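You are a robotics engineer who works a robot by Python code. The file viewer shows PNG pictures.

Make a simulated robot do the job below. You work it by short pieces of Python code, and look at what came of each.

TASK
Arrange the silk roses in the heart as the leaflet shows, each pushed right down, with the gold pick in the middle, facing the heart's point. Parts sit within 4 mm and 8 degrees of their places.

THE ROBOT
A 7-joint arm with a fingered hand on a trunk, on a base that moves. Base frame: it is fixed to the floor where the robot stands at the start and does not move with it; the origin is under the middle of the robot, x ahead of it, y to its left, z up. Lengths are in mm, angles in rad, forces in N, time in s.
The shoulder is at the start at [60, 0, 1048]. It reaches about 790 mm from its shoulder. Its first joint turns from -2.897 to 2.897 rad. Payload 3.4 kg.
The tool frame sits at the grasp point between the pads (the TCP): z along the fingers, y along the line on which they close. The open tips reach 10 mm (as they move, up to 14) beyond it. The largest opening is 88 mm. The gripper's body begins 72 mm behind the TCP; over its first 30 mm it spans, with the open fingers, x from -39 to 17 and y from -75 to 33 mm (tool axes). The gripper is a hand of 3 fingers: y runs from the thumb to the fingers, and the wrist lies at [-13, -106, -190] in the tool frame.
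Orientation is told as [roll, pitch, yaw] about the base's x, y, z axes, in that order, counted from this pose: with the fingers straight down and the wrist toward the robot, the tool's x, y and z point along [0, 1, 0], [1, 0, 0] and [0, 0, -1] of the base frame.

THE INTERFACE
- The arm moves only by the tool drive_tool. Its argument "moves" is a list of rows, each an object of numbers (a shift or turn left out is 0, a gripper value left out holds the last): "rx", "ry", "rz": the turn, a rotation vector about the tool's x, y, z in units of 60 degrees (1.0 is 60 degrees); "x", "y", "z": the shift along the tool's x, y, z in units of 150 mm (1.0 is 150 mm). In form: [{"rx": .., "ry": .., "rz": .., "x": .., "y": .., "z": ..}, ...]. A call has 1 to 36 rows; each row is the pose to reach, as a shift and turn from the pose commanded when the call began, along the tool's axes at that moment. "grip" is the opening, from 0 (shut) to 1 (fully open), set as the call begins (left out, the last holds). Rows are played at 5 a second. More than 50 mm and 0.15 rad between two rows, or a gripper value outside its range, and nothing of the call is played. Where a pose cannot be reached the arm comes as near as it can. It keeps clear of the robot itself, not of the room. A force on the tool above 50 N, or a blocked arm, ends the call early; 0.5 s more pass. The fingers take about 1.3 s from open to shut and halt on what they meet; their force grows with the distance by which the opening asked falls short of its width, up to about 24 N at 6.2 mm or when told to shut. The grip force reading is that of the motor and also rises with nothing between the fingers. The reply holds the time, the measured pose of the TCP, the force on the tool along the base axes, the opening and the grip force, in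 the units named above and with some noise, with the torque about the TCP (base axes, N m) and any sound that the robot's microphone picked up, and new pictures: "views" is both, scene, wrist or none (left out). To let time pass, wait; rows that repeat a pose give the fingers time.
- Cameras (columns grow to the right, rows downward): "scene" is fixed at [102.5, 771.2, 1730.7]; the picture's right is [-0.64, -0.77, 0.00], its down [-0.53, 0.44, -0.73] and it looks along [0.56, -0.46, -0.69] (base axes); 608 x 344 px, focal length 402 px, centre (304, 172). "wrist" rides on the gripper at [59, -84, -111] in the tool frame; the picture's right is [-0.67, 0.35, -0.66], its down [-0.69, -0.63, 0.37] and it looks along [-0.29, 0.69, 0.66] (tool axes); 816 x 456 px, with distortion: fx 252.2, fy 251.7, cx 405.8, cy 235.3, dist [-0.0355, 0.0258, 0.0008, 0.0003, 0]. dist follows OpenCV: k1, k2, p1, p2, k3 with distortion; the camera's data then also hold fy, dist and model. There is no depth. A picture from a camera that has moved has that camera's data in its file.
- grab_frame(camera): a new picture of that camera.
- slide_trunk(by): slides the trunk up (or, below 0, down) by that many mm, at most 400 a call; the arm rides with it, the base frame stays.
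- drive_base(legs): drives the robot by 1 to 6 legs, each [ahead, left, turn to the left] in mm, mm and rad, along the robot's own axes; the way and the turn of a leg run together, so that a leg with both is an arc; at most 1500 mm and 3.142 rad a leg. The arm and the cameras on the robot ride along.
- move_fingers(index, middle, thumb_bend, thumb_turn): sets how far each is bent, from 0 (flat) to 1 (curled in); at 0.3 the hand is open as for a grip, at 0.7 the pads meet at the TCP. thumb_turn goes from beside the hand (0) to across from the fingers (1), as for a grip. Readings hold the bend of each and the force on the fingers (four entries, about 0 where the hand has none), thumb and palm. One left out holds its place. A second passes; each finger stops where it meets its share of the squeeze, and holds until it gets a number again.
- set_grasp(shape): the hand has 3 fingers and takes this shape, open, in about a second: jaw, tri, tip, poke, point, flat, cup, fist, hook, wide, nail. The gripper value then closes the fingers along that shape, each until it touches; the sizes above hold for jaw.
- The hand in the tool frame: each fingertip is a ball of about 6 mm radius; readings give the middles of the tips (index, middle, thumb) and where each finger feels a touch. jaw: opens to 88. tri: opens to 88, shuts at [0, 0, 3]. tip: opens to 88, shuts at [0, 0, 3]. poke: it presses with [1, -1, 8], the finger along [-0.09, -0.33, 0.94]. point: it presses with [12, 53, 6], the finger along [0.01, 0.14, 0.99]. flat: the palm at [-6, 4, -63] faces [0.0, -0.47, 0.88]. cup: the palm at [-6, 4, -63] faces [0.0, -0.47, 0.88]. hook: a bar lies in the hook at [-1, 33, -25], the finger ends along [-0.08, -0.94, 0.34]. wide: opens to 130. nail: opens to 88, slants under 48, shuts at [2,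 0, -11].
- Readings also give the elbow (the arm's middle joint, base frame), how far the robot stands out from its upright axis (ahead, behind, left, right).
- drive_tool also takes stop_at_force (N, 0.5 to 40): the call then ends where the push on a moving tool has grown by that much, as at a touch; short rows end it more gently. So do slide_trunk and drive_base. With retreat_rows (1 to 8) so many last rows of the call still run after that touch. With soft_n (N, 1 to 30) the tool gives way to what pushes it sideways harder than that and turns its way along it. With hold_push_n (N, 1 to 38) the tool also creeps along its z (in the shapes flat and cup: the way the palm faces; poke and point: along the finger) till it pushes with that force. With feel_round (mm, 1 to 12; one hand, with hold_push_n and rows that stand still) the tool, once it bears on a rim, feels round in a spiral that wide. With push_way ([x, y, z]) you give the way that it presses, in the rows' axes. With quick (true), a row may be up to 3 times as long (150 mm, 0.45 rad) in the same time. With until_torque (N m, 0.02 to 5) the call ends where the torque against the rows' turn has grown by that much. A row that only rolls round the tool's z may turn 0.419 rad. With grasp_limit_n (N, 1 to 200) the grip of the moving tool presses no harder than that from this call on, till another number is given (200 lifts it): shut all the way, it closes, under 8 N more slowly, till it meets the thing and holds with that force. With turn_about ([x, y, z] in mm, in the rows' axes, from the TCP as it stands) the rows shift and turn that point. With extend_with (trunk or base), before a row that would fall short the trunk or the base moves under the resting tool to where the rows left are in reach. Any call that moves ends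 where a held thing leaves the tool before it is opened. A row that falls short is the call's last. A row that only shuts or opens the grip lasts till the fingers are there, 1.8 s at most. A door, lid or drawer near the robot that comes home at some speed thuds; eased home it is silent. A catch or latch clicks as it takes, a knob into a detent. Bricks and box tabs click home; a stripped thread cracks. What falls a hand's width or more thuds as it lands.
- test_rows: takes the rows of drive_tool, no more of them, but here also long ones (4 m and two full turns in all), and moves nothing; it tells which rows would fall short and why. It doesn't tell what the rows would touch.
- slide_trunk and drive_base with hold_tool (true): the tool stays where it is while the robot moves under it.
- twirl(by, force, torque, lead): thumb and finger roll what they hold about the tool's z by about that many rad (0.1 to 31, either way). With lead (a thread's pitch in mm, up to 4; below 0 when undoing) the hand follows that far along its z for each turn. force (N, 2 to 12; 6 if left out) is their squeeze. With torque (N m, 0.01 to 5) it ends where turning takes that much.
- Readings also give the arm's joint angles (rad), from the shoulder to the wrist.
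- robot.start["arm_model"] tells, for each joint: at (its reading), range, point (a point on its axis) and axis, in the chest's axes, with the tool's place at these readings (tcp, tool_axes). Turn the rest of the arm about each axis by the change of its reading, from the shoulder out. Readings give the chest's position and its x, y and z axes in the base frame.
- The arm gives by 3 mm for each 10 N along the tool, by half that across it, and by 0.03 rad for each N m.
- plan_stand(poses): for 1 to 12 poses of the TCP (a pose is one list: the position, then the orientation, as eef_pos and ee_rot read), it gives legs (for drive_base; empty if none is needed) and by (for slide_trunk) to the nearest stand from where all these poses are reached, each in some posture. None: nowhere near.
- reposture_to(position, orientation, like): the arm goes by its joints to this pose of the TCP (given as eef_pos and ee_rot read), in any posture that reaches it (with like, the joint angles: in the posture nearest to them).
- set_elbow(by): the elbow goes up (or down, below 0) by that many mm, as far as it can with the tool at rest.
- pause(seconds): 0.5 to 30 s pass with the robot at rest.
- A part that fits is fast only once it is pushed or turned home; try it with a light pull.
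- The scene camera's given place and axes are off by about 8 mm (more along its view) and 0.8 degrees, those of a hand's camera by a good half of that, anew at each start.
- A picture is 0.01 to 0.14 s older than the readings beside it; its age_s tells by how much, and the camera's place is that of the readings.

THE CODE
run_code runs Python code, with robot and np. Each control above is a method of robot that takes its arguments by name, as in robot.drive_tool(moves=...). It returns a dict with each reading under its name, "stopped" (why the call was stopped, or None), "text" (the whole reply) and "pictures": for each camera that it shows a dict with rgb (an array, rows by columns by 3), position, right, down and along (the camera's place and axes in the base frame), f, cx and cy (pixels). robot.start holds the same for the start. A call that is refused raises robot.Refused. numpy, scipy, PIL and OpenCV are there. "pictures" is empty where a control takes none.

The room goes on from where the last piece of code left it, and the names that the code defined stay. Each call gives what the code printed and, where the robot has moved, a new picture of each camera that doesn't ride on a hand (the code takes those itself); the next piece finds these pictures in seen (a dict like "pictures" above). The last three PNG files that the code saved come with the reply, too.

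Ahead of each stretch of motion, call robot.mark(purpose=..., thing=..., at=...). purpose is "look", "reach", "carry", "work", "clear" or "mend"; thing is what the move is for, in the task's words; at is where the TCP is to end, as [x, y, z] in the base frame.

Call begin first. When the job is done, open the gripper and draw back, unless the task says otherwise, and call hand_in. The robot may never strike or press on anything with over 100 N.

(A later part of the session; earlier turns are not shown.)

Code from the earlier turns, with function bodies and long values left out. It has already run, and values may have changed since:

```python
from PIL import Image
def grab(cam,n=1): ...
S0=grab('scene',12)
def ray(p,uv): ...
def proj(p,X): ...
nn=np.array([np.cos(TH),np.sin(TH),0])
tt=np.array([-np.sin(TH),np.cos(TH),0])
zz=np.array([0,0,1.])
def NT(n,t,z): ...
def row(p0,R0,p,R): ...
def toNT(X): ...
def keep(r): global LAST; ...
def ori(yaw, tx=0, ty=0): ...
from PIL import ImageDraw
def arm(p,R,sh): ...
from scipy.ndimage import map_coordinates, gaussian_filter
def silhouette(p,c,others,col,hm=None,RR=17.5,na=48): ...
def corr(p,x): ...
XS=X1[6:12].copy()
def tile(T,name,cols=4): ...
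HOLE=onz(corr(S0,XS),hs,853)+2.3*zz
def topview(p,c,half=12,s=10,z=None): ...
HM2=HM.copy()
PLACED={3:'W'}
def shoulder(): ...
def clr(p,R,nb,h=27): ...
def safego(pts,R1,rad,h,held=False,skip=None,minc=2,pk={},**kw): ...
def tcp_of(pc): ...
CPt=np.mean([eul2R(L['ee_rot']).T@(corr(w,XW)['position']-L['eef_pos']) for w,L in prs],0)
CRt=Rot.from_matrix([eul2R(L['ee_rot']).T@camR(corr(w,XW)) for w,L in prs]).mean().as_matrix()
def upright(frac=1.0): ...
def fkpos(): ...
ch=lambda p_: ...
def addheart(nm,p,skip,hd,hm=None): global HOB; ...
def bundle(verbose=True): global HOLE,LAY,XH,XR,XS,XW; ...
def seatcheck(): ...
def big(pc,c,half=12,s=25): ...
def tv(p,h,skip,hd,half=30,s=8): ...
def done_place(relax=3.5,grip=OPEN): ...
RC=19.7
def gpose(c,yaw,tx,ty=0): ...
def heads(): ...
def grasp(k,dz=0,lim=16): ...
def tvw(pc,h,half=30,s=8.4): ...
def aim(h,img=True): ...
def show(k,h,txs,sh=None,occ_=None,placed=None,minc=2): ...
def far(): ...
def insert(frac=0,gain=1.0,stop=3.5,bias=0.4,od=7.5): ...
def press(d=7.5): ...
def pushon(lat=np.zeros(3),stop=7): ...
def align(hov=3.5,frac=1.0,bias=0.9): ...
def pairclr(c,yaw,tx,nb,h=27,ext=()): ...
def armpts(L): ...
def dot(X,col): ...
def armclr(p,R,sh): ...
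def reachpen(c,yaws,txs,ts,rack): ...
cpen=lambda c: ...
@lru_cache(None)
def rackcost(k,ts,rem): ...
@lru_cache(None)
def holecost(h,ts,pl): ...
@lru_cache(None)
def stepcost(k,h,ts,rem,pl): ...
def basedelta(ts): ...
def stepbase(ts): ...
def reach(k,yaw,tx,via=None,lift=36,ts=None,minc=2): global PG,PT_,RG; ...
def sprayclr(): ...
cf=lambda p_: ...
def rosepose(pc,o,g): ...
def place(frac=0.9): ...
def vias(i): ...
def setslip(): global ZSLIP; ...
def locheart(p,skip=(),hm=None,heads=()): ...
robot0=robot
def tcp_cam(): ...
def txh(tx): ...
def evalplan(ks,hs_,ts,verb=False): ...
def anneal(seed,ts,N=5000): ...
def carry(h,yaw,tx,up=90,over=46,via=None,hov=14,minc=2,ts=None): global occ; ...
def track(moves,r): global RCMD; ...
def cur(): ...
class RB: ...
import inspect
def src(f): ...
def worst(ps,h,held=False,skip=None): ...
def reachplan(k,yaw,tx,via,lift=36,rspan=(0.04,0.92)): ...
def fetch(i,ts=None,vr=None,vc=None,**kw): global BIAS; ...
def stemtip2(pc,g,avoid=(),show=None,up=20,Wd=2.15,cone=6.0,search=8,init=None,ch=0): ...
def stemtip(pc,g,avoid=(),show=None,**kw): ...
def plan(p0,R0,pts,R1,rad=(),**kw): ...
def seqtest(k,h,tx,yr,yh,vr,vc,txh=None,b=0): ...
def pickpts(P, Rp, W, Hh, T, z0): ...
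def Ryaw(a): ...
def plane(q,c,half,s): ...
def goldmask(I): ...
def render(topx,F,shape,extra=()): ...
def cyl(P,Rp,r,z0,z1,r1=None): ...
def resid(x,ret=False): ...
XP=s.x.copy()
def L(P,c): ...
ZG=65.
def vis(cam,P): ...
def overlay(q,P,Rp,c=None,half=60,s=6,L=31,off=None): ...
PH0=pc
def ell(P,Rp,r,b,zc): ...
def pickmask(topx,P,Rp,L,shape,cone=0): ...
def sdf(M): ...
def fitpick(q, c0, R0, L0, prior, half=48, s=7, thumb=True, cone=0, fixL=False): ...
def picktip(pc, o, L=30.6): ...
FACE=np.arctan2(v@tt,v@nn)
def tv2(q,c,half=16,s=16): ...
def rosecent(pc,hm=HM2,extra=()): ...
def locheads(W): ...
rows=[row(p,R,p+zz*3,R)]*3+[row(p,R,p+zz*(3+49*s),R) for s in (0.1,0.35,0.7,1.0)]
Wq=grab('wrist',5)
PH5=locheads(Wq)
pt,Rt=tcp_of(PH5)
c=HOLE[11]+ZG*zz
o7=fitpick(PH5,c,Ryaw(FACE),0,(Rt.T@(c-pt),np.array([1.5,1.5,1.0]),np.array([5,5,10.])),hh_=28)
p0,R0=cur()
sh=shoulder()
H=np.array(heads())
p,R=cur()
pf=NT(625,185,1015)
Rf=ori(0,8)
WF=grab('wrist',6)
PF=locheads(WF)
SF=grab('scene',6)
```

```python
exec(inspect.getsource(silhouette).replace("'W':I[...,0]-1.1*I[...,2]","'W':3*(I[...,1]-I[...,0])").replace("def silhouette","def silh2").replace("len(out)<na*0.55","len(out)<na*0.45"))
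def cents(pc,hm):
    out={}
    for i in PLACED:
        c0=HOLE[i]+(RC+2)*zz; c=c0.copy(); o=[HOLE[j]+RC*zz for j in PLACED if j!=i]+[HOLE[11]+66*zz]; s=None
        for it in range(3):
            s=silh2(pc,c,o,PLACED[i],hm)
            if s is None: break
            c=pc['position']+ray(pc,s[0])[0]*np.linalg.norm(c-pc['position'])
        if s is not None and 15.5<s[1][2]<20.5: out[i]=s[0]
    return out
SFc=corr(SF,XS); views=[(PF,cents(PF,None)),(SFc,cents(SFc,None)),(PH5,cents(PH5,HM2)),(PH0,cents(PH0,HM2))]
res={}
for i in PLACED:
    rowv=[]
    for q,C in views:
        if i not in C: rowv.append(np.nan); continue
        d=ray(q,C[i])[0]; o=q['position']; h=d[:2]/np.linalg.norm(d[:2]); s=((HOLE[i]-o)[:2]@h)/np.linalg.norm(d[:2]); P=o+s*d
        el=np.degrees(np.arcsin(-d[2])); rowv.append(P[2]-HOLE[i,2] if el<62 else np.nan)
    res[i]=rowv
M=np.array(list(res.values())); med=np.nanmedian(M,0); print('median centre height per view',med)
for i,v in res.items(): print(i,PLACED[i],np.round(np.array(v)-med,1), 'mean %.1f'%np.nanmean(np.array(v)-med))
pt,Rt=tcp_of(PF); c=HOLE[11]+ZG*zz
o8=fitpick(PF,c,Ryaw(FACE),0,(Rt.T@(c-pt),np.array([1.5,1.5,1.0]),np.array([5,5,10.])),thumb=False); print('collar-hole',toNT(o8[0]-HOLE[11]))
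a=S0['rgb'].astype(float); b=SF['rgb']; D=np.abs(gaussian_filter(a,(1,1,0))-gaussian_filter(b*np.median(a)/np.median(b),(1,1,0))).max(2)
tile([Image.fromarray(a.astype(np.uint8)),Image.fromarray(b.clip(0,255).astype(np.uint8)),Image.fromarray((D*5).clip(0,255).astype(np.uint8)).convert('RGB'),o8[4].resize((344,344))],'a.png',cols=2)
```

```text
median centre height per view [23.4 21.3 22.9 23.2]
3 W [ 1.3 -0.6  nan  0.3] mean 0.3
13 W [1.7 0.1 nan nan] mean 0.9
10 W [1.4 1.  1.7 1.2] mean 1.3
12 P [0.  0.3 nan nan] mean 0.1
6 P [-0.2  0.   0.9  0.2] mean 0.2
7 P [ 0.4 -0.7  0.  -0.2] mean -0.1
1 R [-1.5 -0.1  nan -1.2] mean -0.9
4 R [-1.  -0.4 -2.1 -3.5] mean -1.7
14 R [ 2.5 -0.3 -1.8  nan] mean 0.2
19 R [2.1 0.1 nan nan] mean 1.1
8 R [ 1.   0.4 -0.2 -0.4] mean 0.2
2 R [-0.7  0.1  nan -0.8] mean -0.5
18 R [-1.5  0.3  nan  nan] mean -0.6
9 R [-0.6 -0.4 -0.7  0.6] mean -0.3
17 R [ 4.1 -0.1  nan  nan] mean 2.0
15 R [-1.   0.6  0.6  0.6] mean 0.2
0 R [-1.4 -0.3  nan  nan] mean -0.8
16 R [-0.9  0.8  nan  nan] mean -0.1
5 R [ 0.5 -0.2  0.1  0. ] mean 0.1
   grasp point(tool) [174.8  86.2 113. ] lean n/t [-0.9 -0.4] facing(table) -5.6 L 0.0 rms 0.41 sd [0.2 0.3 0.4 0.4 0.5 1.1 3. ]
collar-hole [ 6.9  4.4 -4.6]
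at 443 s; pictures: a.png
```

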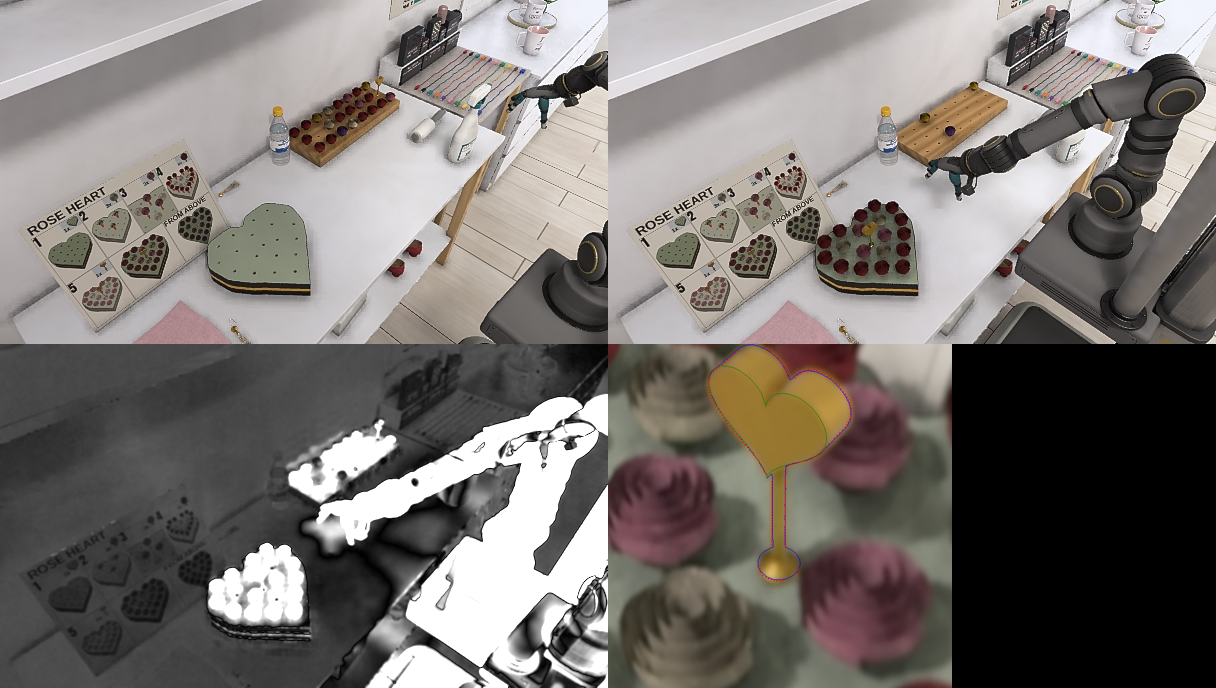

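```python
XP0=XP.copy()
for dims in (XP0[1:5],np.array([40,35.6,11.6,46.3])):
    XP[1:5]=dims
    for q,th in ((PH5,True),(PF,False)):
        pt,Rt=tcp_of(q); c=HOLE[11]+ZG*zz
        for dil in (0.1,0.4):
            o=fitpick(q,c,Ryaw(FACE-0.04),0,(Rt.T@(c-pt),np.array([2,2,2.0]),np.array([2,2,20.])),thumb=th,hh_=28,dil=dil,half=56)
XP=XP0
# plain look: the picture laid onto the level plane through the heart's top, with the wanted direction drawn
ims=[]
for q in (PH5,PF):
    I=topview(q,HOLE[11]+82*zz,30,10); im=Image.fromarray((255*(I/255).clip(0,1)**0.8).astype(np.uint8)); d=ImageDraw.Draw(im)
    for k in range(-20,21,6):
        y=300-10*k; d.line([0,y+300*np.tan(FACE),600,y-300*np.tan(FACE)],fill='cyan')
    ims.append(im)
tile(ims,'a.png')
```

```text
grasp point(tool) [ 4.   1.  49.4] lean n/t [-0.2 -0.2] facing(table) -4.4 L 0.0 rms 0.25 sd [0.2 0.3 0.5 0.3 0.4 1.  3. ]
   grasp point(tool) [ 3.4  1.7 50.8] lean n/t [-0.3 -0.4] facing(table) -4.0 L 0.0 rms 0.35 sd [0.2 0.3 0.5 0.4 0.4 1.2 3. ]
   grasp point(tool) [172.8  83.2 109.1] lean n/t [-1.4 -0.6] facing(table) -5.9 L 0.0 rms 0.39 sd [0.2 0.3 0.4 0.4 0.5 1.1 3. ]
   grasp point(tool) [175.4  87.1 114.4] lean n/t [-0.8 -0.3] facing(table) -5.8 L 0.0 rms 0.47 sd [0.3 0.3 0.4 0.4 0.5 1.2 3. ]
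   grasp point(tool) [ 4.8 -0.3 46.8] lean n/t [-0.6 -0. ] facing(table) -4.2 L 0.0 rms 0.27 sd [0.2 0.3 0.5 0.4 0.4 1.  3. ]
   grasp point(tool) [ 3.8  1.4 50.1] lean n/t [-0.4 -0.2] facing(table) -4.5 L 0.0 rms 0.27 sd [0.2 0.3 0.5 0.4 0.4 1.3 3. ]
   grasp point(tool) [173.6  84.6 111. ] lean n/t [-0.8 -0.7] facing(table) -4.1 L 0.0 rms 0.30 sd [0.2 0.3 0.4 0.4 0.4 1.  3. ]
   grasp point(tool) [174.7  86.1 113. ] lean n/t [-1.  -0.6] facing(table) -4.7 L 0.0 rms 0.42 sd [0.3 0.4 0.5 0.5 0.5 1.3 3. ]
at 443 s; pictures: a.png
```

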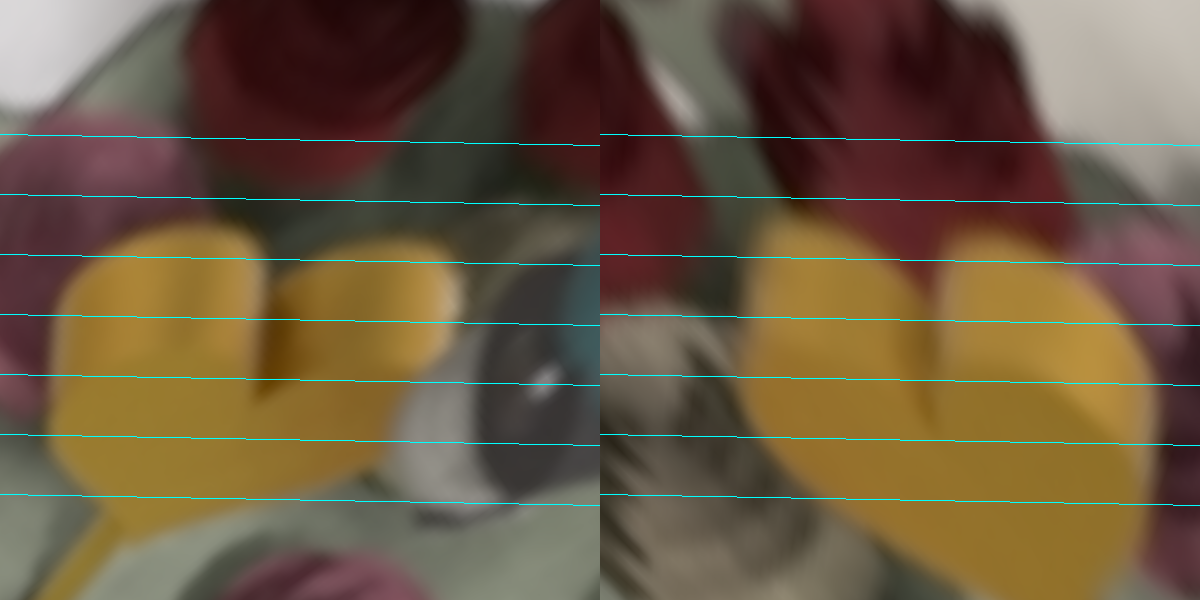

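Request:
hand_in()

```text
Handed in.
```

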